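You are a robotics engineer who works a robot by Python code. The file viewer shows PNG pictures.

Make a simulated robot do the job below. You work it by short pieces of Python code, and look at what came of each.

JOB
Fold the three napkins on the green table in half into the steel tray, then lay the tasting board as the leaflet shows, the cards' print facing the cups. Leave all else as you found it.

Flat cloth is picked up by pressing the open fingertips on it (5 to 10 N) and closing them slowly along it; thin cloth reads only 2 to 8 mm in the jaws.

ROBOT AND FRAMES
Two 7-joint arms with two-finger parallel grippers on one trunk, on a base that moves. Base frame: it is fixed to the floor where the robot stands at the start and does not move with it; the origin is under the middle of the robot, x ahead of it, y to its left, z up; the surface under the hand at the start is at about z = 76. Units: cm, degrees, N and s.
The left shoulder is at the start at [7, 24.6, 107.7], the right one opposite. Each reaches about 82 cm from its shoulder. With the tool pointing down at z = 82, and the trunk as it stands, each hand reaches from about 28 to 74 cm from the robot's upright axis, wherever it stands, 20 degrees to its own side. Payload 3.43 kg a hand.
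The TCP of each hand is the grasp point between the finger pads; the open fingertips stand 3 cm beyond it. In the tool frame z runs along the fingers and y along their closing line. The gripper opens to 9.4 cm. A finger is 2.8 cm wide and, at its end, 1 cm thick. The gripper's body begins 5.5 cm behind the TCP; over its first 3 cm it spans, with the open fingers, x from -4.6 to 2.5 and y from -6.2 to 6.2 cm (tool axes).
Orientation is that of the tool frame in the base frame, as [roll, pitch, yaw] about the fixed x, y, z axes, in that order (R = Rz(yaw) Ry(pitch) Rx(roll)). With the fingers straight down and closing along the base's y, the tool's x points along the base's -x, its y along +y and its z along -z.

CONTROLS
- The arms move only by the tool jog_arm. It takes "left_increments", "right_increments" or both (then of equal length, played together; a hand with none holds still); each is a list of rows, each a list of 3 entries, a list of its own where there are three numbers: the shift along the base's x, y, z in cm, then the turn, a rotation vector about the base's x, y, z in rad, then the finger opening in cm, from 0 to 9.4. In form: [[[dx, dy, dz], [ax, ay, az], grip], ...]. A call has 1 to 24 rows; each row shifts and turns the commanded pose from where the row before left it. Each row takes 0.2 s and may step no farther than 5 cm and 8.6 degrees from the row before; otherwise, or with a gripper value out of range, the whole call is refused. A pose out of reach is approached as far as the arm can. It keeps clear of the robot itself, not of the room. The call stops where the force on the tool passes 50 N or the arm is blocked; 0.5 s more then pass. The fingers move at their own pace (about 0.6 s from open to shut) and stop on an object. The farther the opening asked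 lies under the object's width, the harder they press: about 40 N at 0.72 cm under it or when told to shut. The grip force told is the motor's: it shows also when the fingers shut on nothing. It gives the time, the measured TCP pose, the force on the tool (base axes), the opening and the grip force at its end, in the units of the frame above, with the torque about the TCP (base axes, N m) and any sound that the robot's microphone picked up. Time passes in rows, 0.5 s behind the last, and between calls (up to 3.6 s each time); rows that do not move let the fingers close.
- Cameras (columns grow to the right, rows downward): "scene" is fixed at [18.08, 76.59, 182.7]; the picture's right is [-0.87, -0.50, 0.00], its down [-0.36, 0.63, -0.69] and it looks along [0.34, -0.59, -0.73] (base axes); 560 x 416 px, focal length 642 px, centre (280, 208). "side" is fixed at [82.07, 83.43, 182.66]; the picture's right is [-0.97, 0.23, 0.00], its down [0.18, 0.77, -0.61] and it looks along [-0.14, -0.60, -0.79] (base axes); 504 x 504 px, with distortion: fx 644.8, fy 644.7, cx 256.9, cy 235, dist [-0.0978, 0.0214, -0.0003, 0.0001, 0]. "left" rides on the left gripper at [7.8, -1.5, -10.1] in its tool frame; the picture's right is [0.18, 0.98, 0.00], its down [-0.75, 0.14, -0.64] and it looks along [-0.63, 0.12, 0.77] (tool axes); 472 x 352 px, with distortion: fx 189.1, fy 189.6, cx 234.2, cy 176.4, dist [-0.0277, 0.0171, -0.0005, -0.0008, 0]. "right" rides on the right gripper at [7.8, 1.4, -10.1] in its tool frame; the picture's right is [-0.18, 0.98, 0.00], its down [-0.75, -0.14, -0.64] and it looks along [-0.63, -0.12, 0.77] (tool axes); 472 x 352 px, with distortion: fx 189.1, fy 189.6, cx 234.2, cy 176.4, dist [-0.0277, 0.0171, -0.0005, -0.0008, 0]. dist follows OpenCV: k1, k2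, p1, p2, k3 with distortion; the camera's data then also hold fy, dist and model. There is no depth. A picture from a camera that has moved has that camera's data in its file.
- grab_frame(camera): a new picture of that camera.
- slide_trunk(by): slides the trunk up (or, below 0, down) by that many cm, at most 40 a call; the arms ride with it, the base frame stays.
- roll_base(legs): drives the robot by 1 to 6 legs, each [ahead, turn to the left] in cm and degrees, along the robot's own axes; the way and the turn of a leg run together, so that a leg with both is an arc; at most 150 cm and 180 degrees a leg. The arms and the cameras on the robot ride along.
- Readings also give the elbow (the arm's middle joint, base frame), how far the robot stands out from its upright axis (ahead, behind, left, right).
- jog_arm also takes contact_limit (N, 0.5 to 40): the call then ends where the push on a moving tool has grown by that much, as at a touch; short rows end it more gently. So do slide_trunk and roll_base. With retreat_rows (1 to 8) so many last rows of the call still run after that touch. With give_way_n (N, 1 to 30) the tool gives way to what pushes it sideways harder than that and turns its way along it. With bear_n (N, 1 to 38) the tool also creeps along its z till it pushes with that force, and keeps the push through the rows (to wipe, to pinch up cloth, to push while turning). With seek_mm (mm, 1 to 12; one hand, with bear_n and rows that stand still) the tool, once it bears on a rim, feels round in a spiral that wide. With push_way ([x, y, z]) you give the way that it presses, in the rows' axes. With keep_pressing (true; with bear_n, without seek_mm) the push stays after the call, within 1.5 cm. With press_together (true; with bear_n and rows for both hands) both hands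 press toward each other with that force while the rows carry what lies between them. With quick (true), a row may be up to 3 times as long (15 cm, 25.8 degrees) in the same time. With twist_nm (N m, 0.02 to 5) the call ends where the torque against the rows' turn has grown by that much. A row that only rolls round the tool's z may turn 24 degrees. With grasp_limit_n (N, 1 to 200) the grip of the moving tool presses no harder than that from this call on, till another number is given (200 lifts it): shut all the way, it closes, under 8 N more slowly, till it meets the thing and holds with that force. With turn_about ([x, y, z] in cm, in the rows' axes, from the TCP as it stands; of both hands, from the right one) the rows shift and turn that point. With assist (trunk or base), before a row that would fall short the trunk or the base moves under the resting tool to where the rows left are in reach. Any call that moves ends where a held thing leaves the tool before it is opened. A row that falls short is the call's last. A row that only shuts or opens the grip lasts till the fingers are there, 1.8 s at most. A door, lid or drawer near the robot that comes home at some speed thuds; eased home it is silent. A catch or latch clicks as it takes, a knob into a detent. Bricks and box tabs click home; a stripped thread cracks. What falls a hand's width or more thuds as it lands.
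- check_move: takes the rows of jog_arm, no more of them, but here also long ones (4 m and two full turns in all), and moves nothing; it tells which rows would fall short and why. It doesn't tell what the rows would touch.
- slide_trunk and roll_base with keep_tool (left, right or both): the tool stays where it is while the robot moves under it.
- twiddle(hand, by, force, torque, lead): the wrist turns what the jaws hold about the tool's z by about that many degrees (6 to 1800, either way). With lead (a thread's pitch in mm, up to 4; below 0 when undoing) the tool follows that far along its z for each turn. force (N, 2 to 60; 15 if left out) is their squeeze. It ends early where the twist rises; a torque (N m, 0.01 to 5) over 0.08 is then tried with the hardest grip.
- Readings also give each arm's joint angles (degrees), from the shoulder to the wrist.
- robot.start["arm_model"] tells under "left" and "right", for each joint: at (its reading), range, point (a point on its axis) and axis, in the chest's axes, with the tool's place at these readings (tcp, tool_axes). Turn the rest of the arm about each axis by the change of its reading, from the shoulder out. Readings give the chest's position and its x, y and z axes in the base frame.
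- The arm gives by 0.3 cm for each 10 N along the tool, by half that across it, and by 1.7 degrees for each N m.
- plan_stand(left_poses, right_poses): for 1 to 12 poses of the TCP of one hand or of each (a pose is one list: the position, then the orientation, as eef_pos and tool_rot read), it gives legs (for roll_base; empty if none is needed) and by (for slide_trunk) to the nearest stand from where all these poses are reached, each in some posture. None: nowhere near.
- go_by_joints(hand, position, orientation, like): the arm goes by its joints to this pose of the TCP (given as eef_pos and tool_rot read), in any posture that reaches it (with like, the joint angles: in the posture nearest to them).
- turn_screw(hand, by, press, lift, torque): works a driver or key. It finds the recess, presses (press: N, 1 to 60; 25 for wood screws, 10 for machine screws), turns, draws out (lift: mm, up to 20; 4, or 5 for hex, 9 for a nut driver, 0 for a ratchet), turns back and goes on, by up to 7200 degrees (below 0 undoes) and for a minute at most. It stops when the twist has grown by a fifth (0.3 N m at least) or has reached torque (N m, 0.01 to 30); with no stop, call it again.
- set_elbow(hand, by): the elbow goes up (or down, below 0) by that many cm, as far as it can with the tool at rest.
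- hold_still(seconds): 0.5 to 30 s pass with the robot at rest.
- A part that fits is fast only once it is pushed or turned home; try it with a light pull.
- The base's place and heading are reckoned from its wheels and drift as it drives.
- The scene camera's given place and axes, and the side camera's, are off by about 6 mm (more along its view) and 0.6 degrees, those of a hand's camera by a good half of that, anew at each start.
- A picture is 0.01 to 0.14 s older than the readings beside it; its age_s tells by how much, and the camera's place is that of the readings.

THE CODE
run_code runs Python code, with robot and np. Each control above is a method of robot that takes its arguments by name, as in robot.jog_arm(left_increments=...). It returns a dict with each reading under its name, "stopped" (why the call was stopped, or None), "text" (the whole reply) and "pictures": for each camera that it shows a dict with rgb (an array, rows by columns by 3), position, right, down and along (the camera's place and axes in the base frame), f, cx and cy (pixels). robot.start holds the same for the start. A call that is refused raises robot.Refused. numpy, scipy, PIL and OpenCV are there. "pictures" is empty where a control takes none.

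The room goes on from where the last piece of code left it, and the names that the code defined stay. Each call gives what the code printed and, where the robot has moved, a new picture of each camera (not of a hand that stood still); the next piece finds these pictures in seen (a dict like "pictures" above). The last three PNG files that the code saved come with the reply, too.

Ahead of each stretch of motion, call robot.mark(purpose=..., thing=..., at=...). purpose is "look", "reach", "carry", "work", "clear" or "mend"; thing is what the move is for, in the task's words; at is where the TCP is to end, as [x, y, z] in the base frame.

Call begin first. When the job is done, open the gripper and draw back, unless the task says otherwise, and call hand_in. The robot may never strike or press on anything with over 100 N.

Request:
begin()

```text
The code runs in /workdir/runs/start0.
time: 0.0
left_eef_pos: [35.67, 4.15, 99.44]
left_tool_rot: [180.0, 0.0, -179.9]
left_wrist_force: [0.0, 0.0, 0.0]
left_torque: [0.0, 0.0, 0.0]
left_grip_width: 9.4
left_grip_force: 0.1
left_joint angles: [131.4, 28.9, 71.1, 119.3, 96.2, 91.5, -126.9]
left_elbow: [27.7, 36.2, 124.6]
right_eef_pos: [40.17, -30.15, 92.38]
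right_tool_rot: [-179.9, 0.2, -180.0]
right_wrist_force: [0.0, 0.0, 0.0]
right_torque: [0.0, 0.0, 0.0]
right_grip_width: 9.4
right_grip_force: 0.1
right_joint angles: [151.3, 70.5, 30.8, 126.2, -46.7, -96.4, 74.1]
right_elbow: [14.61, -51.4, 116.2]
trunk travel left (down, up): [-65.7, 18.3]
robot x, y, heading: [-0.07, -0.29, -0.1]
stands out: [46.0, 27.0, 43.0, 59.0]
chest position: [0.01, -0.02, 107.65]
chest axes: [[1.0, 0.0, -0.0001], [0.0, 1.0, 0.0002], [0.0001, -0.0002, 1.0]]
at 0 s; pictures: scene, right, left, side
```

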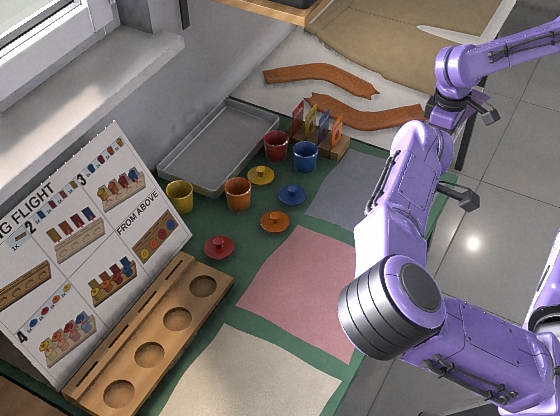

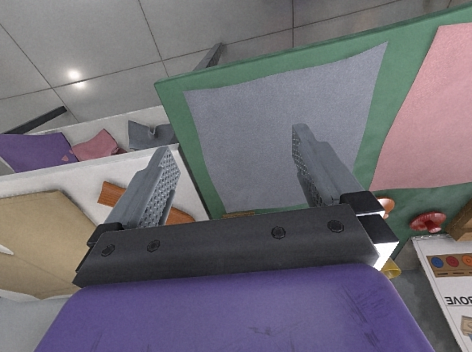

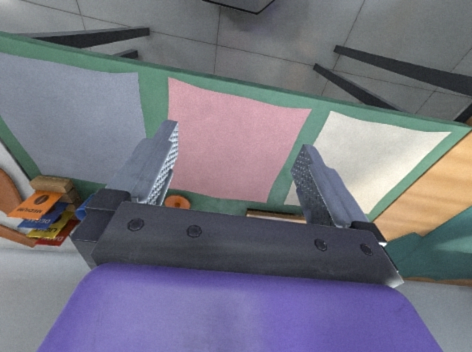

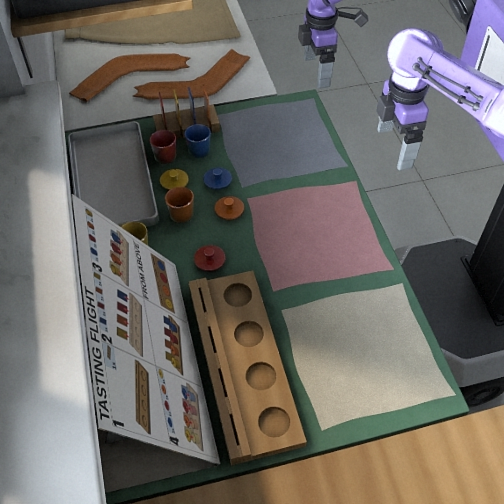

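```python
import numpy as np, cv2
from PIL import Image
S=robot.start
print(S.keys())
for k,v in S['pictures'].items():
    print(k,{a:(b if a!='rgb' else b.shape) for a,b in v.items()})
def up(img,box=None,s=3,name='a.png'):
    im=Image.fromarray(img)
    if box: im=im.crop(box)
    im=im.resize((im.width*s,im.height*s),Image.LANCZOS); im.save(name)
up(S['pictures']['scene']['rgb'],(0,100,230,416),4,'a.png')
up(S['pictures']['side']['rgb'],None,3,'b.png')
up(S['pictures']['scene']['rgb'],(140,60,400,300),5,'c.png')
print(S['arm_model'])
```

```text
dict_keys(['stopped', 'text', 'time', 'left_eef_pos', 'left_tool_rot', 'left_wrist_force', 'left_torque', 'left_grip_width', 'left_grip_force', 'left_joint angles', 'left_elbow', 'right_eef_pos', 'right_tool_rot', 'right_wrist_force', 'right_torque', 'right_grip_width', 'right_grip_force', 'right_joint angles', 'right_elbow', 'trunk travel left (down, up)', 'robot x, y, heading', 'stands out', 'chest position', 'chest axes', 'pictures', 'arm_model'])
scene {'position': array([ 18.08,  76.59, 182.7 ]), 'right': array([-0.8654, -0.5011,  0.    ]), 'down': array([-0.3648,  0.6301, -0.6854]), 'along': array([ 0.3434, -0.5932, -0.7281]), 'f': 642.0, 'cx': 280.0, 'cy': 208.0, 'age_s': 0.119, 'rgb': (416, 560, 3)}
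right {'position': array([ 32.4 , -28.69, 102.36]), 'right': array([ 0.183 ,  0.9831, -0.0013]), 'down': array([ 0.7525, -0.1393,  0.6436]), 'along': array([ 0.6326, -0.1188, -0.7653]), 'f': 189.1, 'cx': 234.2, 'cy': 176.4, 'fy': 189.6, 'dist': array([-0.0277,  0.0171, -0.0005, -0.0008,  0.    ]), 'model': 'radial', 'age_s': 0.046, 'rgb': (352, 472, 3)}
left {'position': array([ 27.93,   2.7 , 109.54]), 'right': array([-1.862e-01,  9.825e-01,  6.000e-04]), 'down': array([0.755 , 0.1428, 0.6399]), 'along': array([ 0.6287,  0.1197, -0.7684]), 'f': 189.1, 'cx': 234.2, 'cy': 176.4, 'fy': 189.6, 'dist': array([-0.0277,  0.0171, -0.0005, -0.0008,  0.    ]), 'model': 'radial', 'age_s': 0.037, 'rgb': (352, 472, 3)}
side {'position': array([ 82.07,  83.43, 182.66]), 'right': array([-0.9726,  0.2326,  0.    ]), 'down': array([ 0.184 ,  0.7693, -0.6119]), 'along': array([-0.1423, -0.5951, -0.791 ]), 'f': 644.8, 'cx': 256.9, 'cy': 235.0, 'fy': 644.7, 'dist': array([-0.0978,  0.0214, -0.0003,  0.0001,  0.    ]), 'model': 'radial', 'age_s': 0.075, 'rgb': (504, 504, 3)}
{'left': {'at': [131.43, 28.92, 71.1, 119.31, 96.18, 91.48, -126.86], 'range': [[-66.0, 170.0], [-23.0, 147.0], [-147.0, 147.0], [2.0, 144.0], [-164.0, 164.0], [-164.0, 164.0], [-172.0, 172.0]], 'point': [[6.99, 17.72, 0.01], [6.99, 24.64, 0.0], [12.69, 28.85, 5.03], [27.64, 36.19, 16.95], [31.91, 25.98, 16.06], [35.66, 4.17, 10.81], [35.66, 4.17, 5.31]], 'axis': [[0.0, -1.0, 0.0002], [-0.6618, 0.0001, 0.7497], [-0.6562, -0.4837, -0.5791], [0.5087, 0.2833, -0.813], [-0.1648, 0.9589, 0.231], [0.6925, 0.5202, 0.4999], [0.0005, -0.0002, 1.0]], 'slides': [False, False, False, False, False, False, False], 'tcp': [35.65, 4.18, -8.19], 'tool_axes': [[-1.0, -0.0013, 0.0005], [-0.0013, 1.0, 0.0002], [-0.0005, 0.0002, -1.0]]}, 'right':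 {'at': [151.31, 70.45, 30.79, 126.23, -46.72, -96.41, 74.07], 'range': [[-66.0, 170.0], [-23.0, 147.0], [-147.0, 147.0], [2.0, 144.0], [-164.0, 164.0], [-164.0, 164.0], [-172.0, 172.0]], 'point': [[6.99, -17.69, 0.01], [6.99, -24.61, 0.01], [8.38, -32.8, 2.56], [14.56, -51.39, 8.55], [24.16, -45.9, 7.5], [40.07, -30.09, 3.76], [40.1, -30.1, -1.74]], 'axis': [[0.0, -1.0, 0.0002], [0.8773, -0.0001, -0.48], [0.1606, -0.9423, 0.2937], [-0.0605, 0.2876, 0.9558], [0.6998, 0.6951, -0.1648], [0.8347, -0.2385, -0.4964], [0.004, -0.0017, -1.0]], 'slides': [False, False, False, False, False, False, False], 'tcp': [40.15, -30.13, -15.24], 'tool_axes': [[-1.0, -0.0001, -0.004], [-0.0001, 1.0, -0.0017], [0.004, -0.0017, -1.0]]}}
at 0 s; pictures: a.png, b.png, c.png
```

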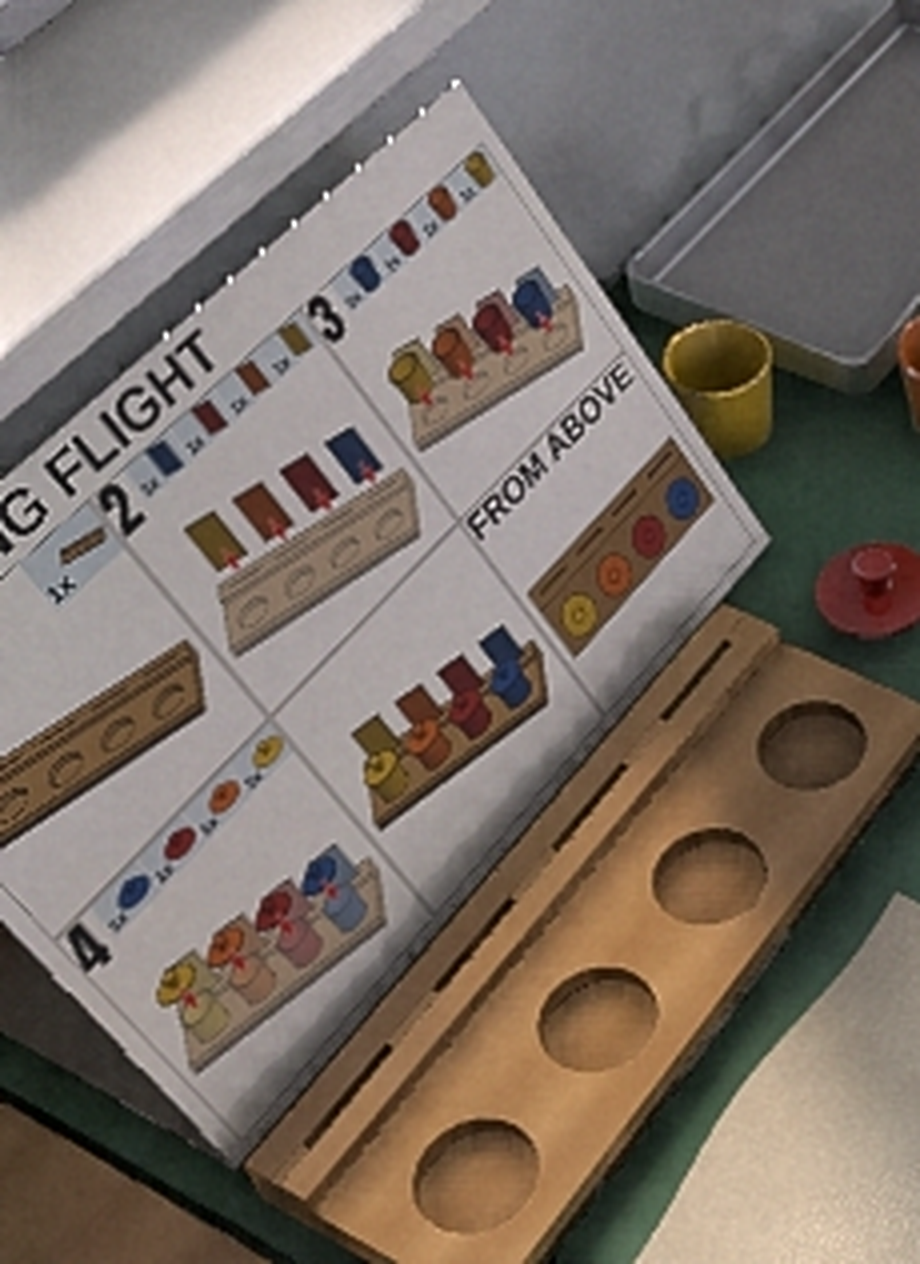

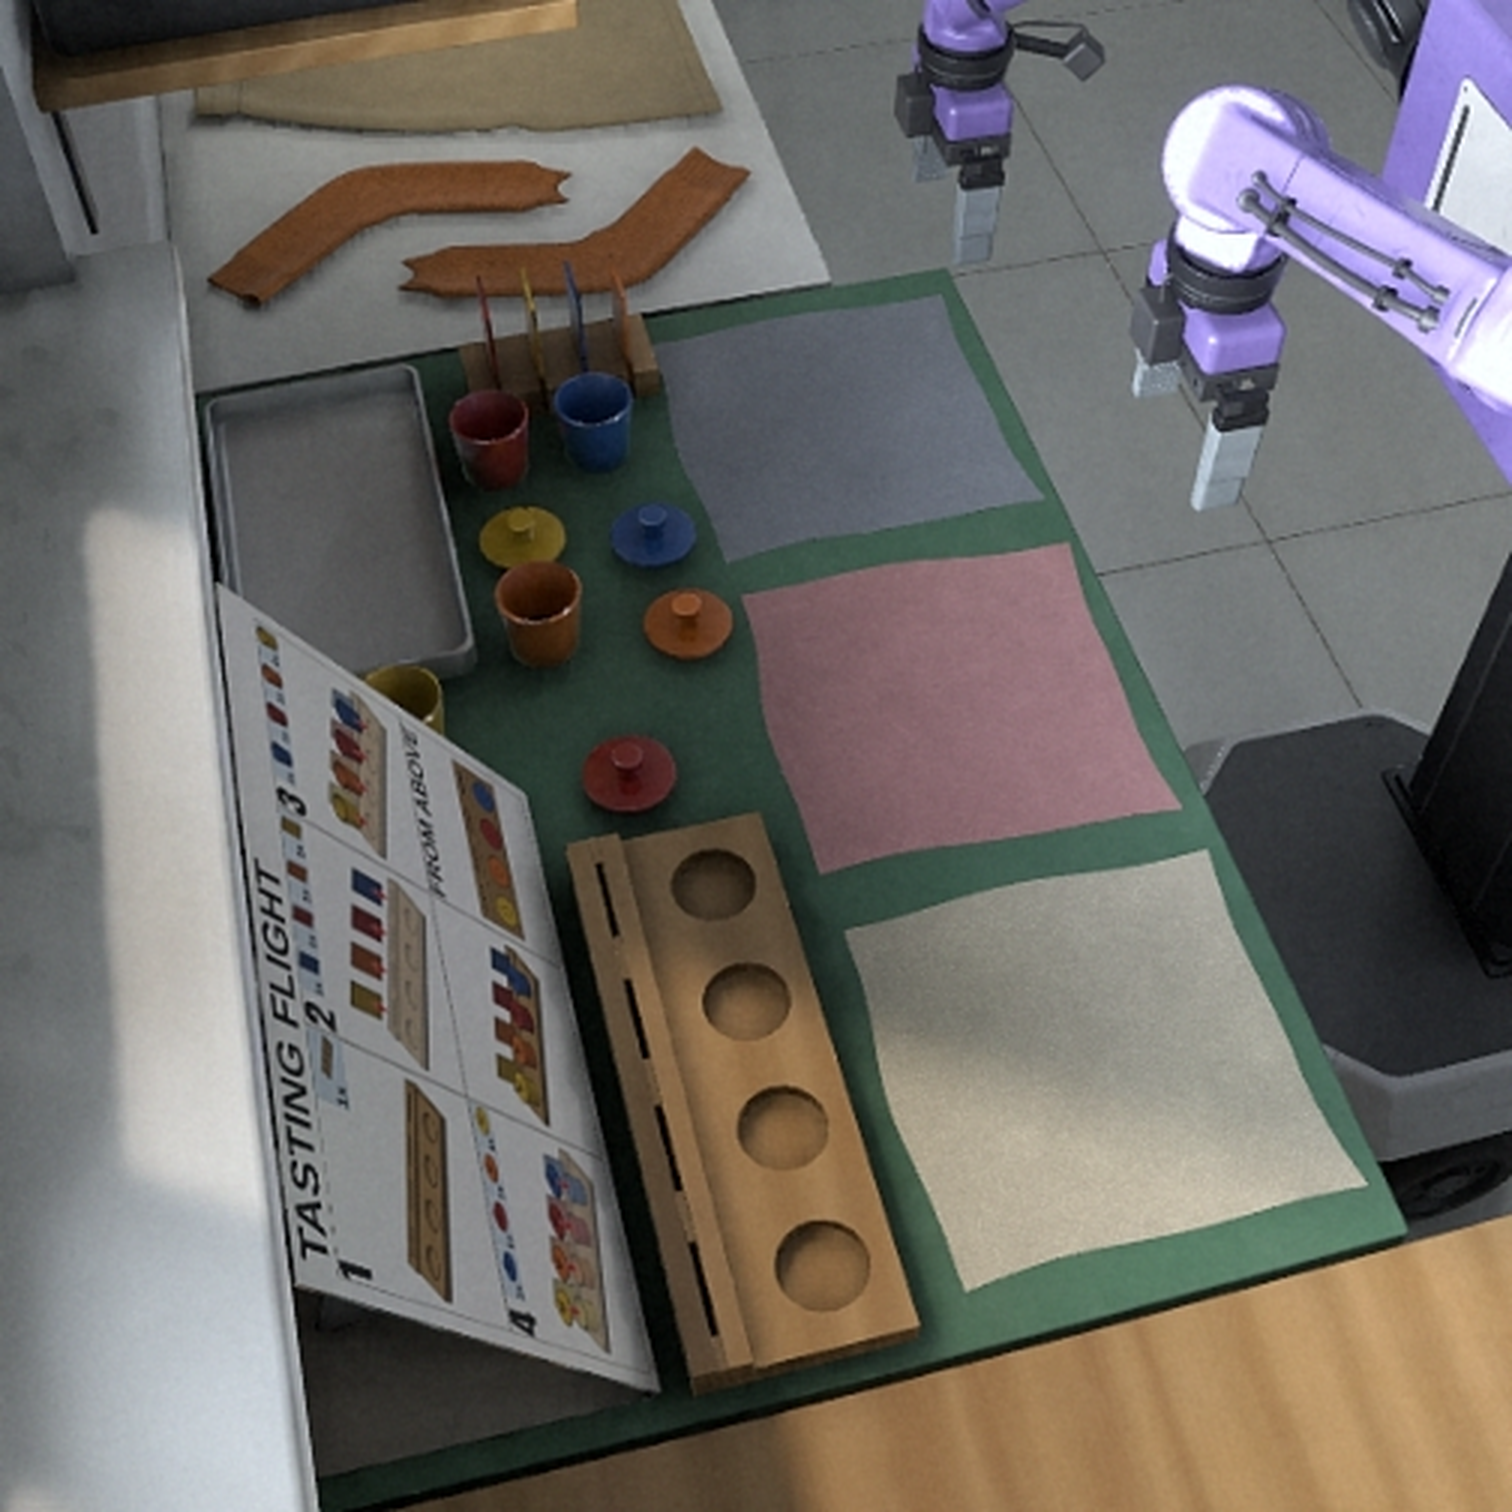

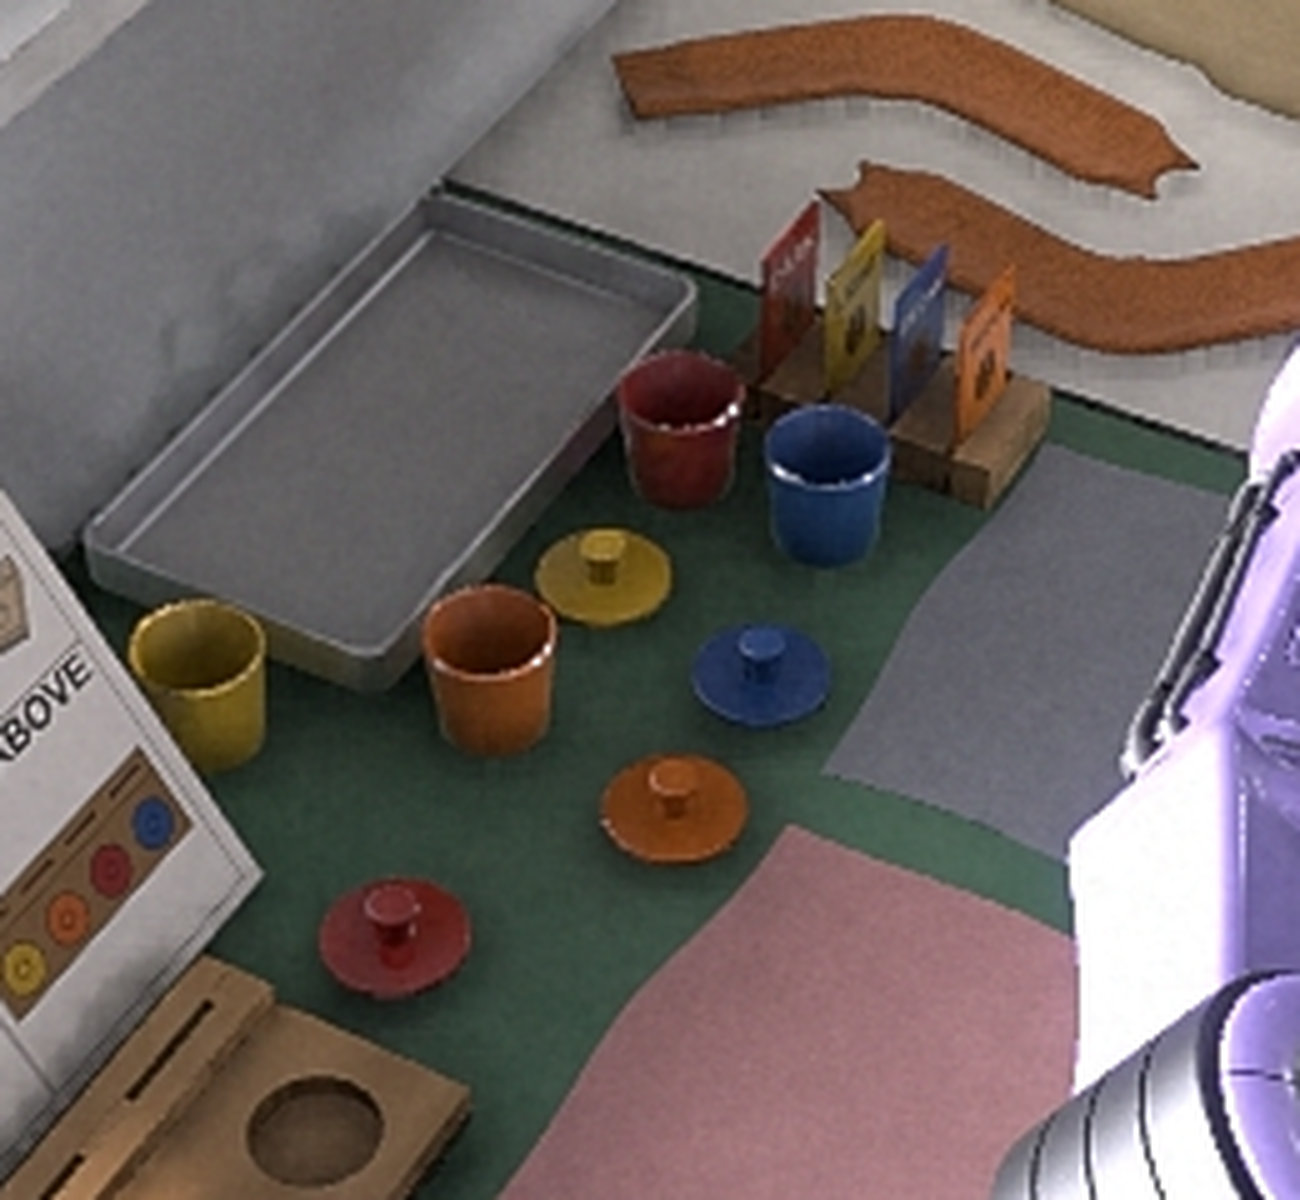

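```python
def avg(cam,n=8):
    ims=[]
    for i in range(n):
        r=robot.grab_frame(camera=cam)
        p=r['pictures'][cam]; ims.append(p['rgb'].astype(float))
    p=dict(p); p['rgb']=np.clip(np.mean(ims,0),0,255).astype(np.uint8)
    return p
def Kof(p): return np.array([[p['f'],0,p['cx']],[0,p.get('fy',p['f']),p['cy']],[0,0,1.]])
def Dof(p): return np.array(p.get('dist',np.zeros(5)),float)
def Rof(p): return np.array([p['right'],p['down'],p['along']],float)
def ray(p,u,v):
    n=cv2.undistortPointsIter(np.array([[[u,v]]],float),Kof(p),Dof(p),None,None,(3,50,1e-9))[0,0]
    d=Rof(p).T@np.array([n[0],n[1],1]); return np.array(p['position'],float),d/np.linalg.norm(d)
def onz(p,u,v,z):
    o,d=ray(p,u,v); return o+d*(z-o[2])/d[2]
def proj(p,X):
    X=np.atleast_2d(np.array(X,float)); c=(X-p['position'])@Rof(p).T
    return cv2.projectPoints(c,np.zeros(3),np.zeros(3),Kof(p),Dof(p))[0][:,0]
def tri(obs):
    A=np.zeros((3,3));b=np.zeros(3);rs=[]
    for p,u,v in obs:
        o,d=ray(p,u,v);M=np.eye(3)-np.outer(d,d);A+=M;b+=M@o;rs.append((o,M))
    X=np.linalg.solve(A,b); return X,[float(np.linalg.norm(M@(X-o))) for o,M in rs]
def ortho(p,z,x0,x1,y0,y1,s=10):
    # up = +x, left=+y
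    xs=np.arange(x1,x0,-1/s); ys=np.arange(y1,y0,-1/s)
    X,Y=np.meshgrid(xs,ys,indexing='ij')
    P=np.stack([X,Y,np.full_like(X,z)],-1).reshape(-1,3)
    c=(P-p['position'])@Rof(p).T
    x=c[:,0]/c[:,2];y=c[:,1]/c[:,2];k1,k2,p1,p2,k3=Dof(p);r2=x*x+y*y
    f=1+k1*r2+k2*r2*r2
    xd=x*f+2*p1*x*y+p2*(r2+2*x*x); yd=y*f+p1*(r2+2*y*y)+2*p2*x*y
    K=Kof(p);u=K[0,0]*xd+K[0,2];v=K[1,1]*yd+K[1,2]
    u[c[:,2]<=0.1]=-10
    im=cv2.remap(p['rgb'],u.reshape(X.shape).astype(np.float32),v.reshape(X.shape).astype(np.float32),cv2.INTER_CUBIC)
    return im
def grid(im,x0,x1,y0,y1,s=10,step=5):
    im=im.copy(); ov=im.copy()
    for x in np.arange(np.ceil(x0/step)*step,x1,step):
        r=int(round((x1-x)*s)); cv2.line(ov,(0,r),(im.shape[1],r),(255,255,255),1)
    for y in np.arange(np.ceil(y0/step)*step,y1,step):
        c=int(round((y1-y)*s)); cv2.line(ov,(c,0),(c,im.shape[0]),(255,255,255),1)
    im=cv2.addWeighted(im,0.75,ov,0.25,0)
    for x in np.arange(np.ceil(x0/step)*step,x1,step):
        r=int(round((x1-x)*s)); cv2.putText(im,'%g'%x,(2,r-2),0,0.4,(255,255,0),1)
    for y in np.arange(np.ceil(y0/step)*step,y1,step):
        c=int(round((y1-y)*s)); cv2.putText(im,'%g'%y,(c+2,12),0,0.4,(255,255,0),1)
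    return im
def osave(p,z,box,s,name,step=5,gain=1.0):
    im=ortho(p,z,*box,s); im=np.clip(im*float(gain),0,255).astype(np.uint8)
    Image.fromarray(grid(im,*box,s,step)).save(name)
A0={c:avg(c) for c in ['scene','side','left','right']}
np.set_printoptions(precision=2,suppress=True)
osave(A0['side'],76,(25,100,-55,55),13,'a.png',gain=1.3)
osave(A0['scene'],76,(25,100,-55,55),13,'b.png',gain=1.3)
osave(A0['left'],76,(25,100,-55,55),13,'c.png')
```

```text
at 0 s; pictures: a.png, b.png, c.png
```

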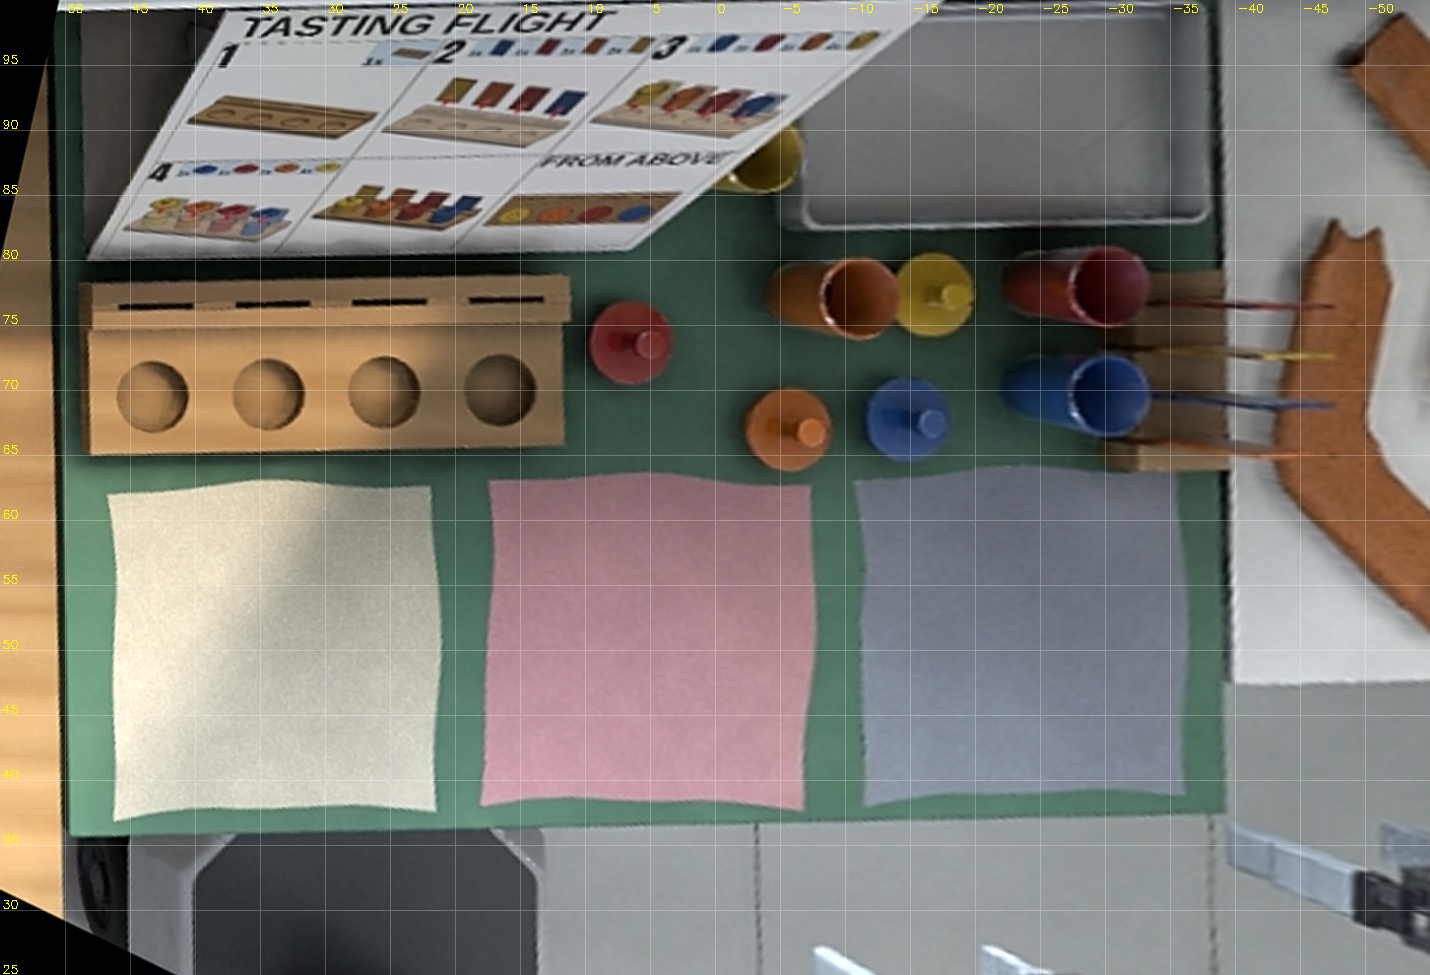

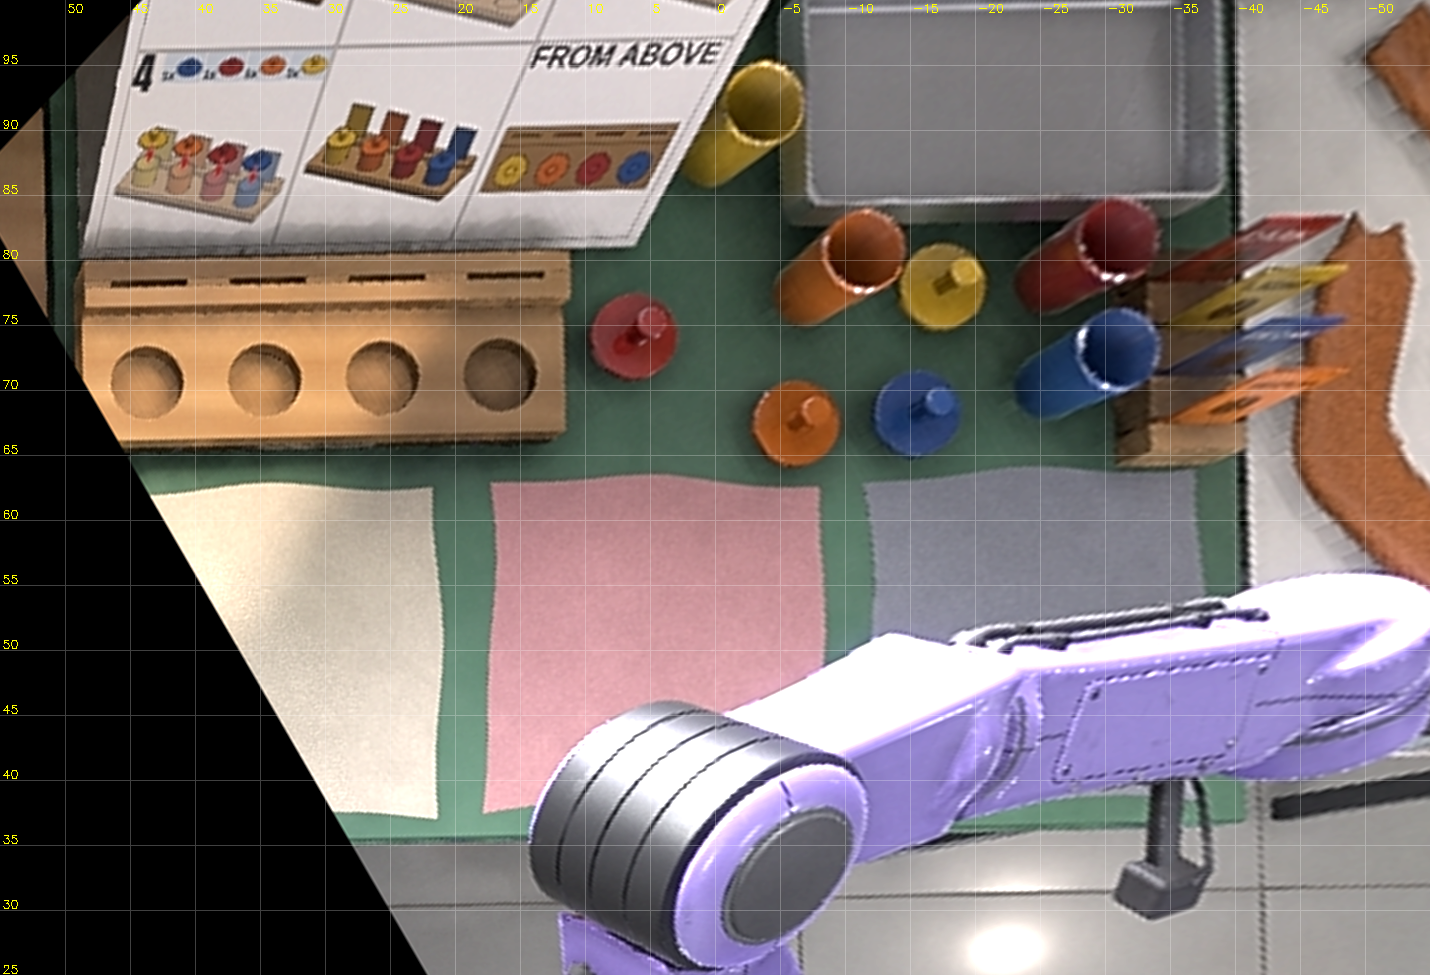

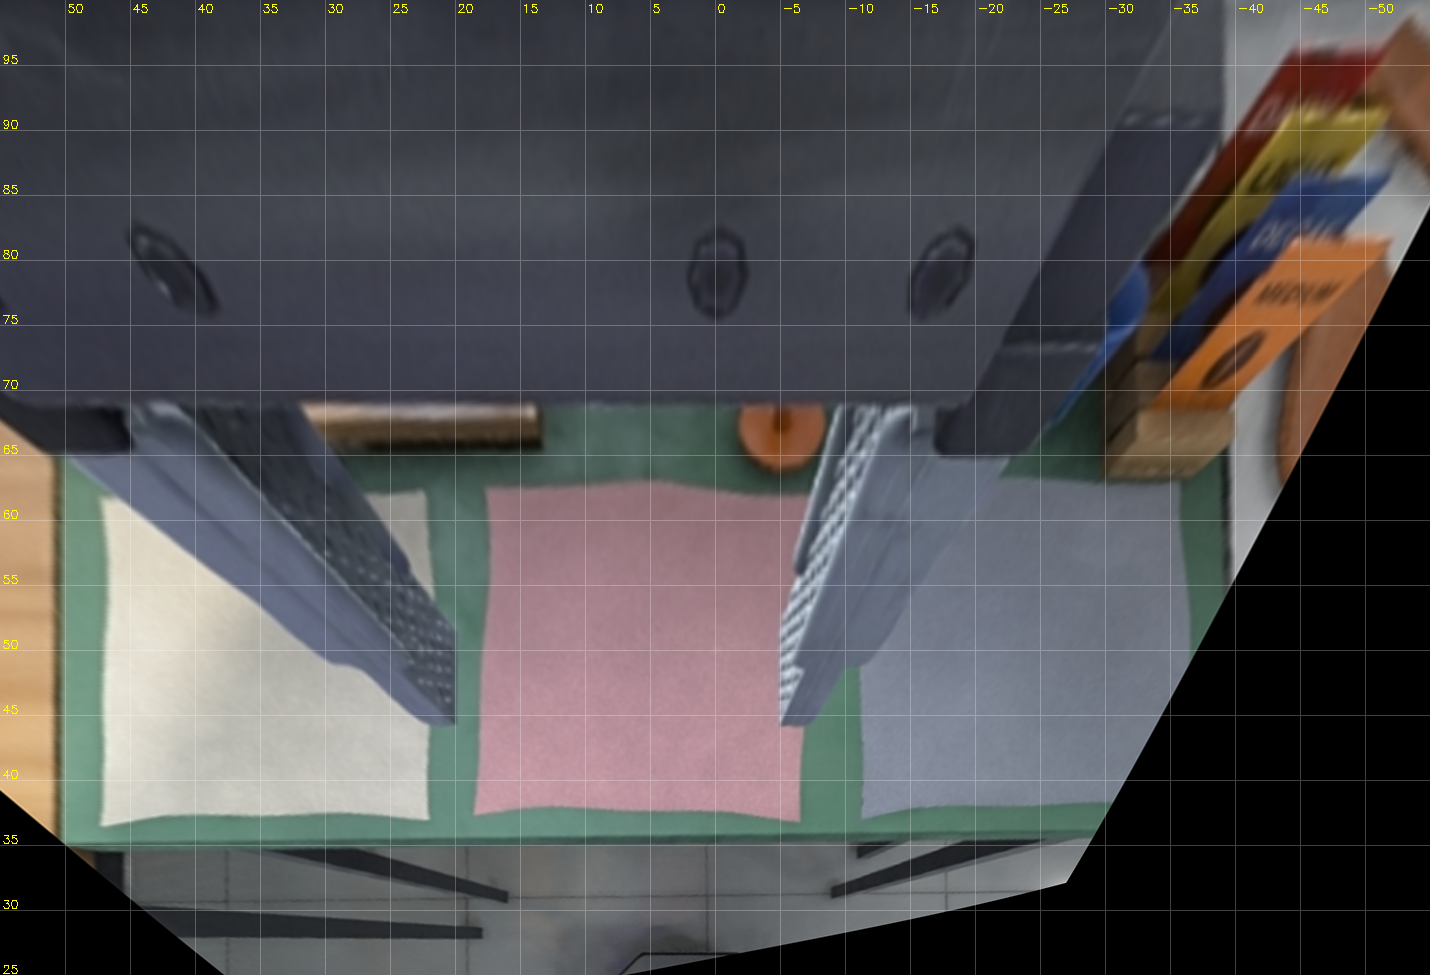

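```python
up(A0['left']['rgb'],None,3,'a.png');up(A0['right']['rgb'],None,3,'b.png');up(A0['scene']['rgb'],None,3,'c.png')
```

```text
at 0 s; pictures: a.png, b.png, c.png
```

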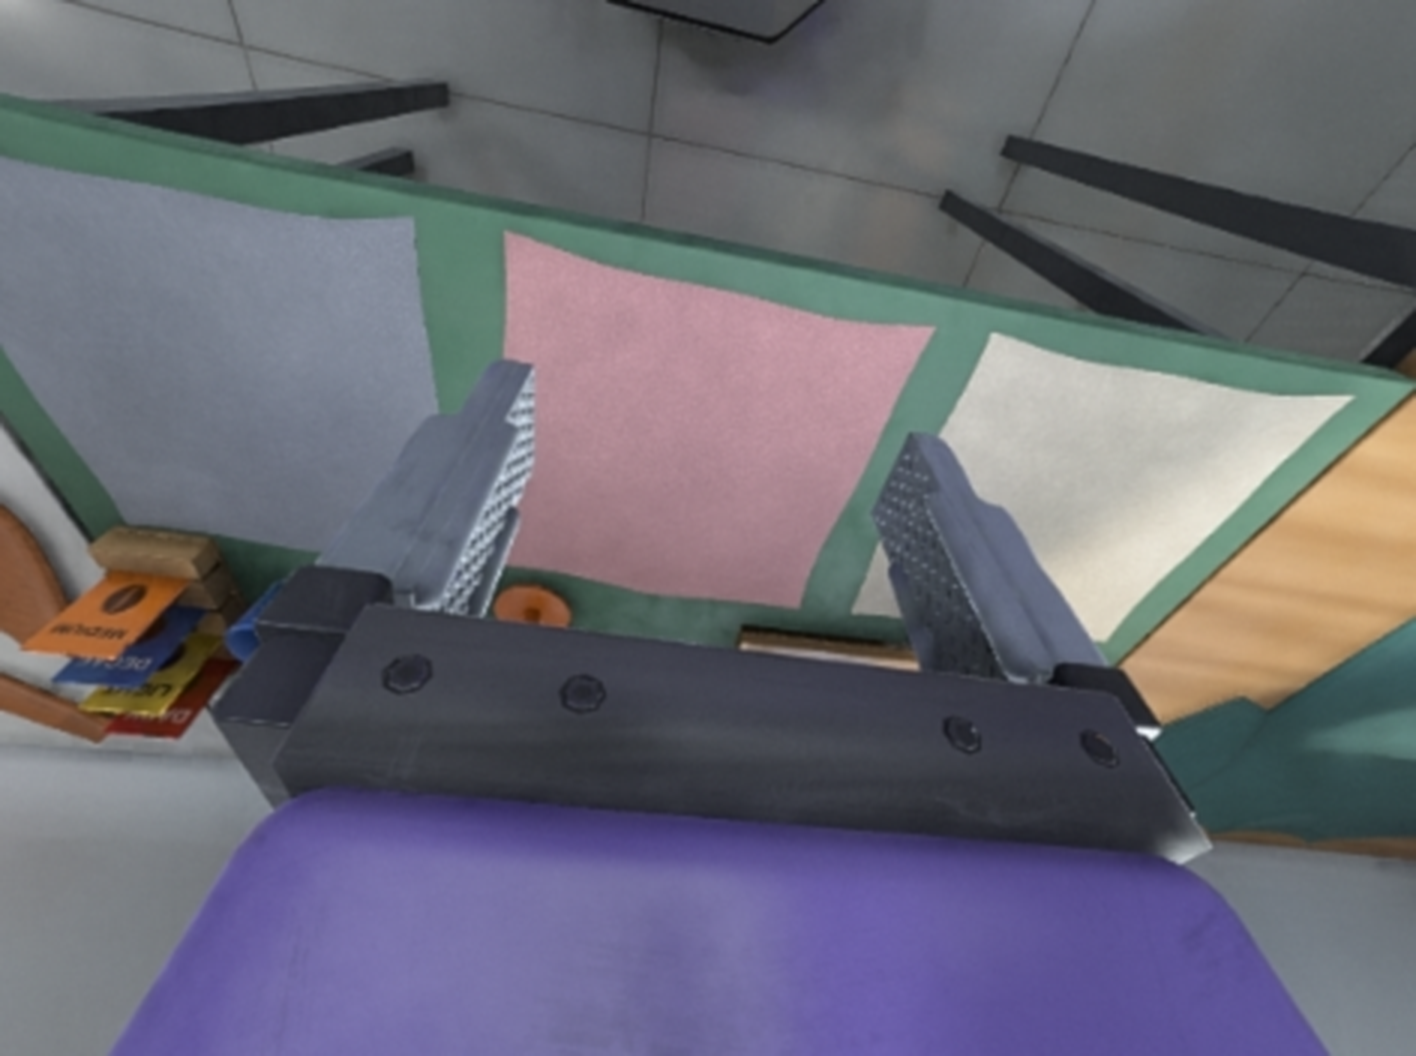

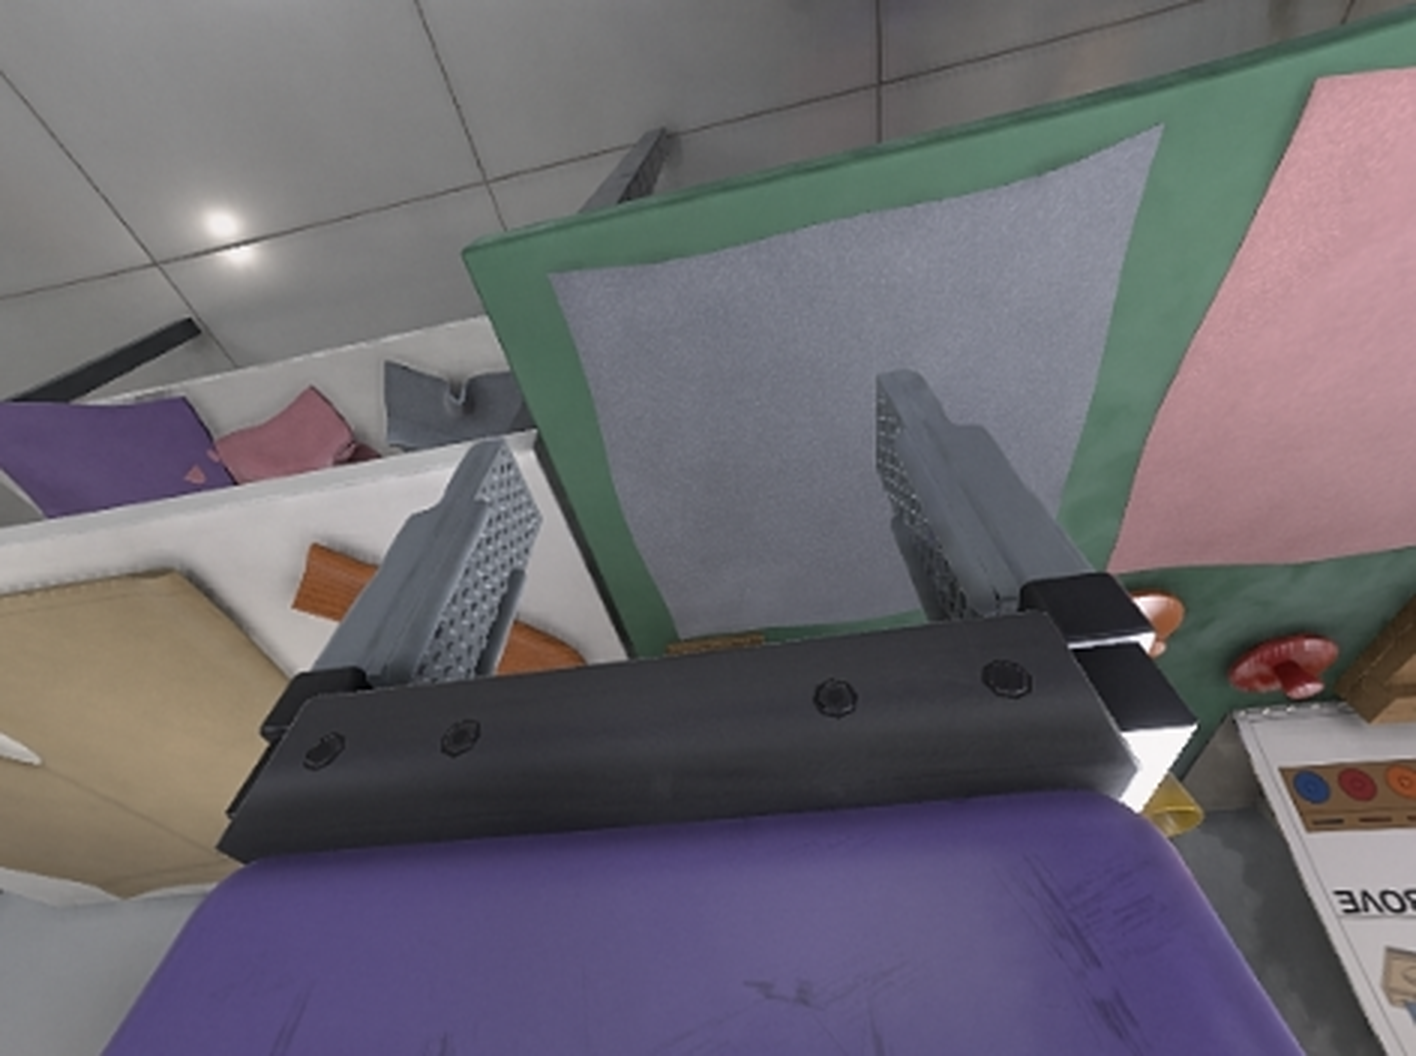

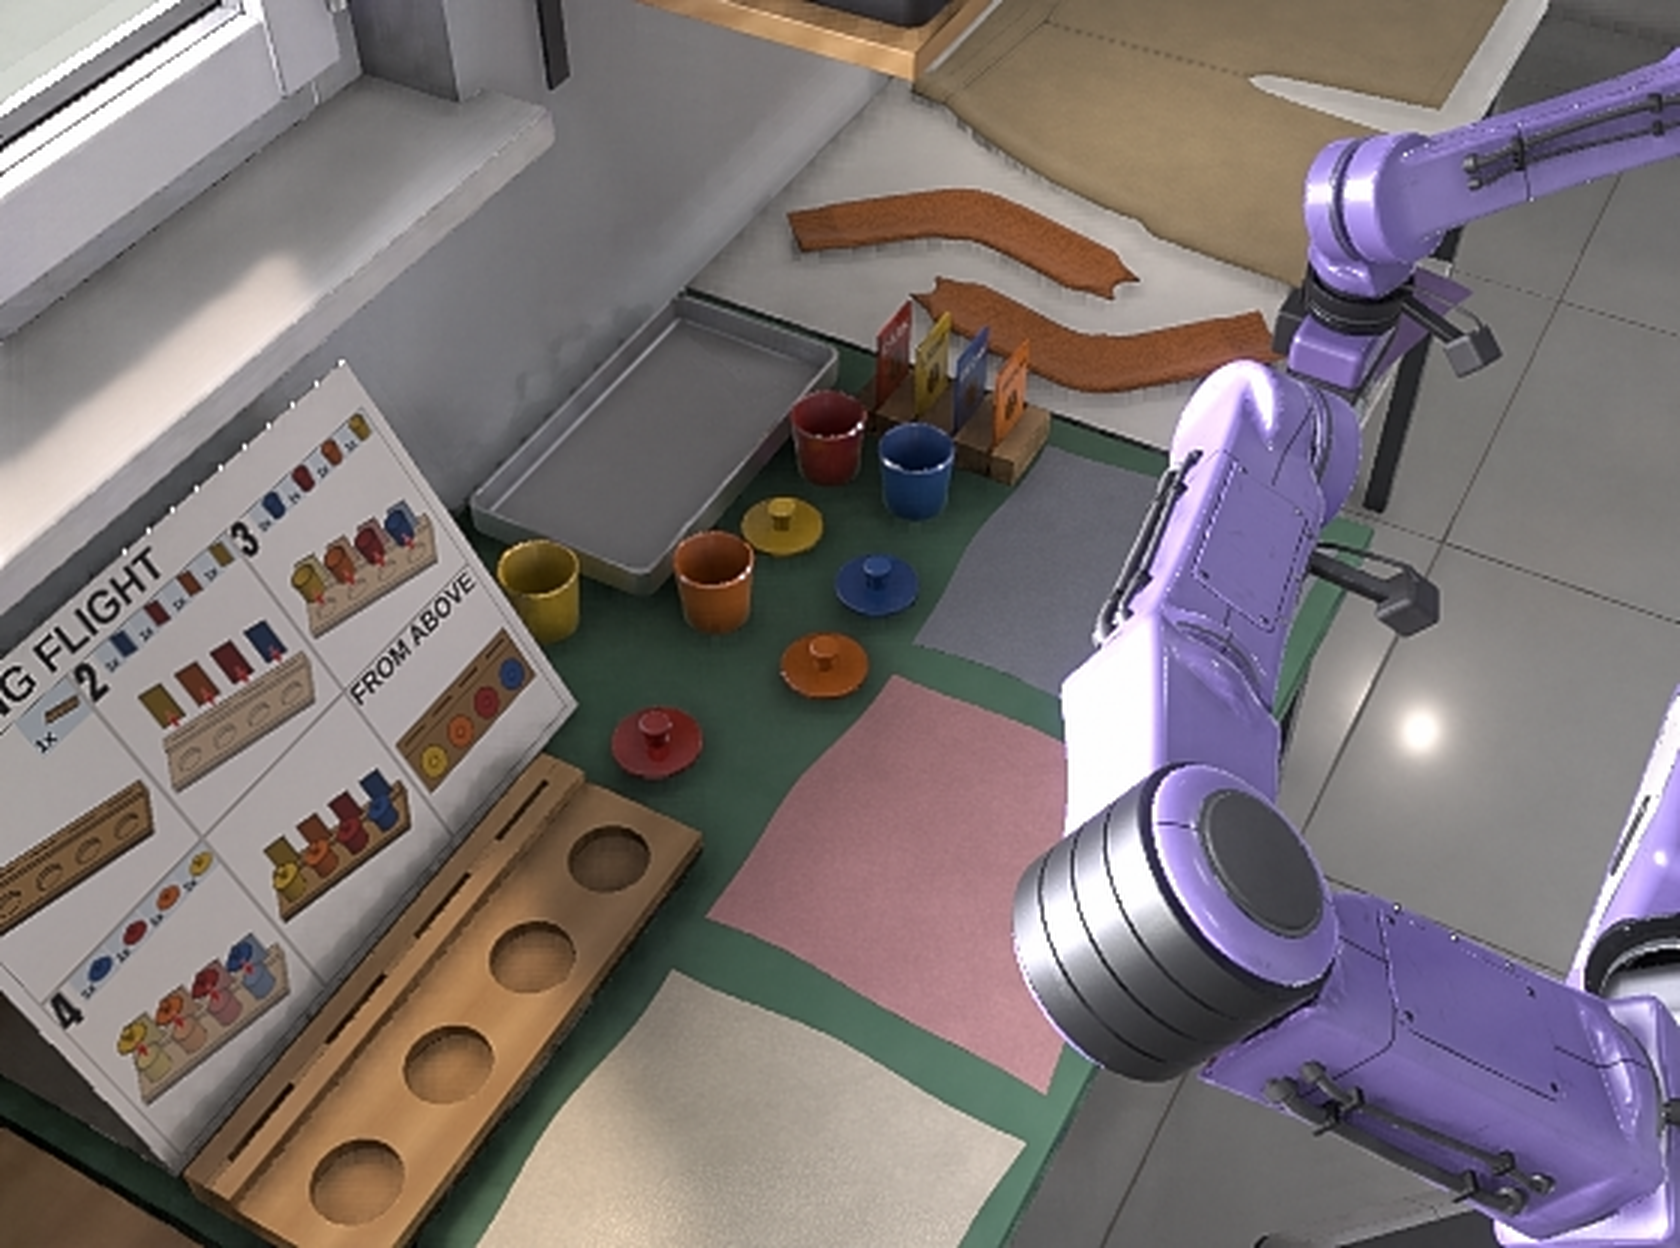

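```python
sc,sd,L,R_=A0['scene'],A0['side'],A0['left'],A0['right']
def u3(u,v,s=3,o=(0,0)): return (o[0]+(u+.5)/s-.5,o[1]+(v+.5)/s-.5)
print('legs');
for q in [(447,88),(447,105),(412,152),(412,172),(945,192),(940,208),(1007,137),(1003,153)]: print(onz(L,*u3(*q),0))
print(onz(R_,*u3(666,130),0),onz(R_,*u3(648,132),0))
for z in (5,15,25,30): print('base',z,onz(L,*u3(770,42),z),onz(L,*u3(610,2),z),[onz(sd,*u3(*q),z) for q in [(1240,742),(1375,716),(1395,1075),(1385,778),(1500,975)]])
def T(a,b): 
    X,r=tri([(sc,*u3(*a)),(sd,*u3(*b))]); return X,np.round(r,2)
print('sill corner',T((548,112),(176,246)))
print('shelf corner',T((918,52),(577,2)),T((914,80),(577,27)))
print('leaflet top right',T((343,361),(218,583)),'bot right',T((577,706),(527,795)),'bot left',T((178,1173),(658,1391)))
print('tray',T((683,300),(208,402)),T((835,350),(415,368)),T((648,573),(470,652)))
print('red card',T((911,302),(478,275)),'orange',T((1029,340),(615,274)))
print('board',T((701,833),(760,814)),T((541,757),(568,845)),T((584,773),(618,835)))
print('napk',T((895,676),(743,596)),T((706,915),(820,873)),T((1025,1141),(1209,849)),T((914,643),(727,562)))
up(sd['rgb'],(0,0,260,260),5,'a.png');up(sd['rgb'],(330,0,504,440),3,'b.png')
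```

```text
legs
[ 38.38 -35.27   0.  ]
[ 40.53 -35.48   0.  ]
[ 47.92 -41.68   0.  ]
[ 50.81 -42.07   0.  ]
[36.99 46.12  0.  ]
[39.39 46.35  0.  ]
[27.95 52.46  0.  ]
[30.04 52.94  0.  ]
[ 39.64 -35.83   0.  ] [ 39.39 -38.53   0.  ]
base 5 [24.13 11.61  5.  ] [ 24.25 -10.83   5.  ] [array([ -1.1 , -32.59,   5.  ]), array([-18.04, -32.41,   5.  ]), array([-0.85, 11.09,  5.  ]), array([-15.45, -23.88,   5.  ]), array([-16.79,   2.97,   5.  ])]
base 15 [24.5  10.75 15.  ] [24.6  -9.54 15.  ] [array([  3.58, -26.06,  15.  ]), array([-12.41, -25.89,  15.  ]), array([ 3.82, 15.17, 15.  ]), array([ -9.96, -17.84,  15.  ]), array([-11.23,   7.5 ,  15.  ])]
base 25 [24.86  9.9  25.  ] [24.96 -8.25 25.  ] [array([  8.26, -19.53,  25.  ]), array([ -6.77, -19.37,  25.  ]), array([ 8.49, 19.24, 25.  ]), array([ -4.47, -11.8 ,  25.  ]), array([-5.66, 12.03, 25.  ])]
base 30 [25.04  9.48 30.  ] [25.13 -7.6  30.  ] [array([ 10.61, -16.26,  30.  ]), array([ -3.96, -16.11,  30.  ]), array([10.82, 21.27, 30.  ]), array([-1.72, -8.78, 30.  ]), array([-2.88, 14.29, 30.  ])]
sill corner (array([ 95.73, -16.07, 108.26]), array([0.49, 0.49]))
shelf corner (array([ 69.26, -21.32, 117.84]), array([0.64, 0.64])) (array([ 69.4 , -21.2 , 116.02]), array([0.5, 0.5]))
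leaflet top right (array([ 95.54,   7.7 , 102.95]), array([0.21, 0.21])) bot right (array([80.71,  6.87, 76.46]), array([0.15, 0.15])) bot left (array([80.12, 48.56, 76.25]), array([0.18, 0.18]))
tray (array([ 99.52, -35.91,  77.67]), array([0.28, 0.28])) (array([ 82.98, -34.19,  79.5 ]), array([0.57, 0.57])) (array([82.73, -5.39, 78.1 ]), array([0.45, 0.45]))
red card (array([ 76.9 , -36.27,  85.72]), array([0.36, 0.36])) orange (array([ 66.35, -36.13,  84.98]), array([1.26, 1.26]))
board (array([66.03, 12.84, 77.74]), array([0.17, 0.17])) (array([78.78, 13.36, 78.91]), array([0.03, 0.03])) (array([75.49, 12.98, 78.6 ]), array([0.1, 0.1]))
napk (array([62.45, -7.93, 75.49]), array([0.25, 0.25])) (array([62.98, 17.09, 75.74]), array([0.09, 0.09])) (array([37.24, 21.15, 75.44]), array([0.1, 0.1])) (array([ 62.85, -11.59,  75.42]), array([0.29, 0.29]))
at 0 s; pictures: a.png, b.png
```

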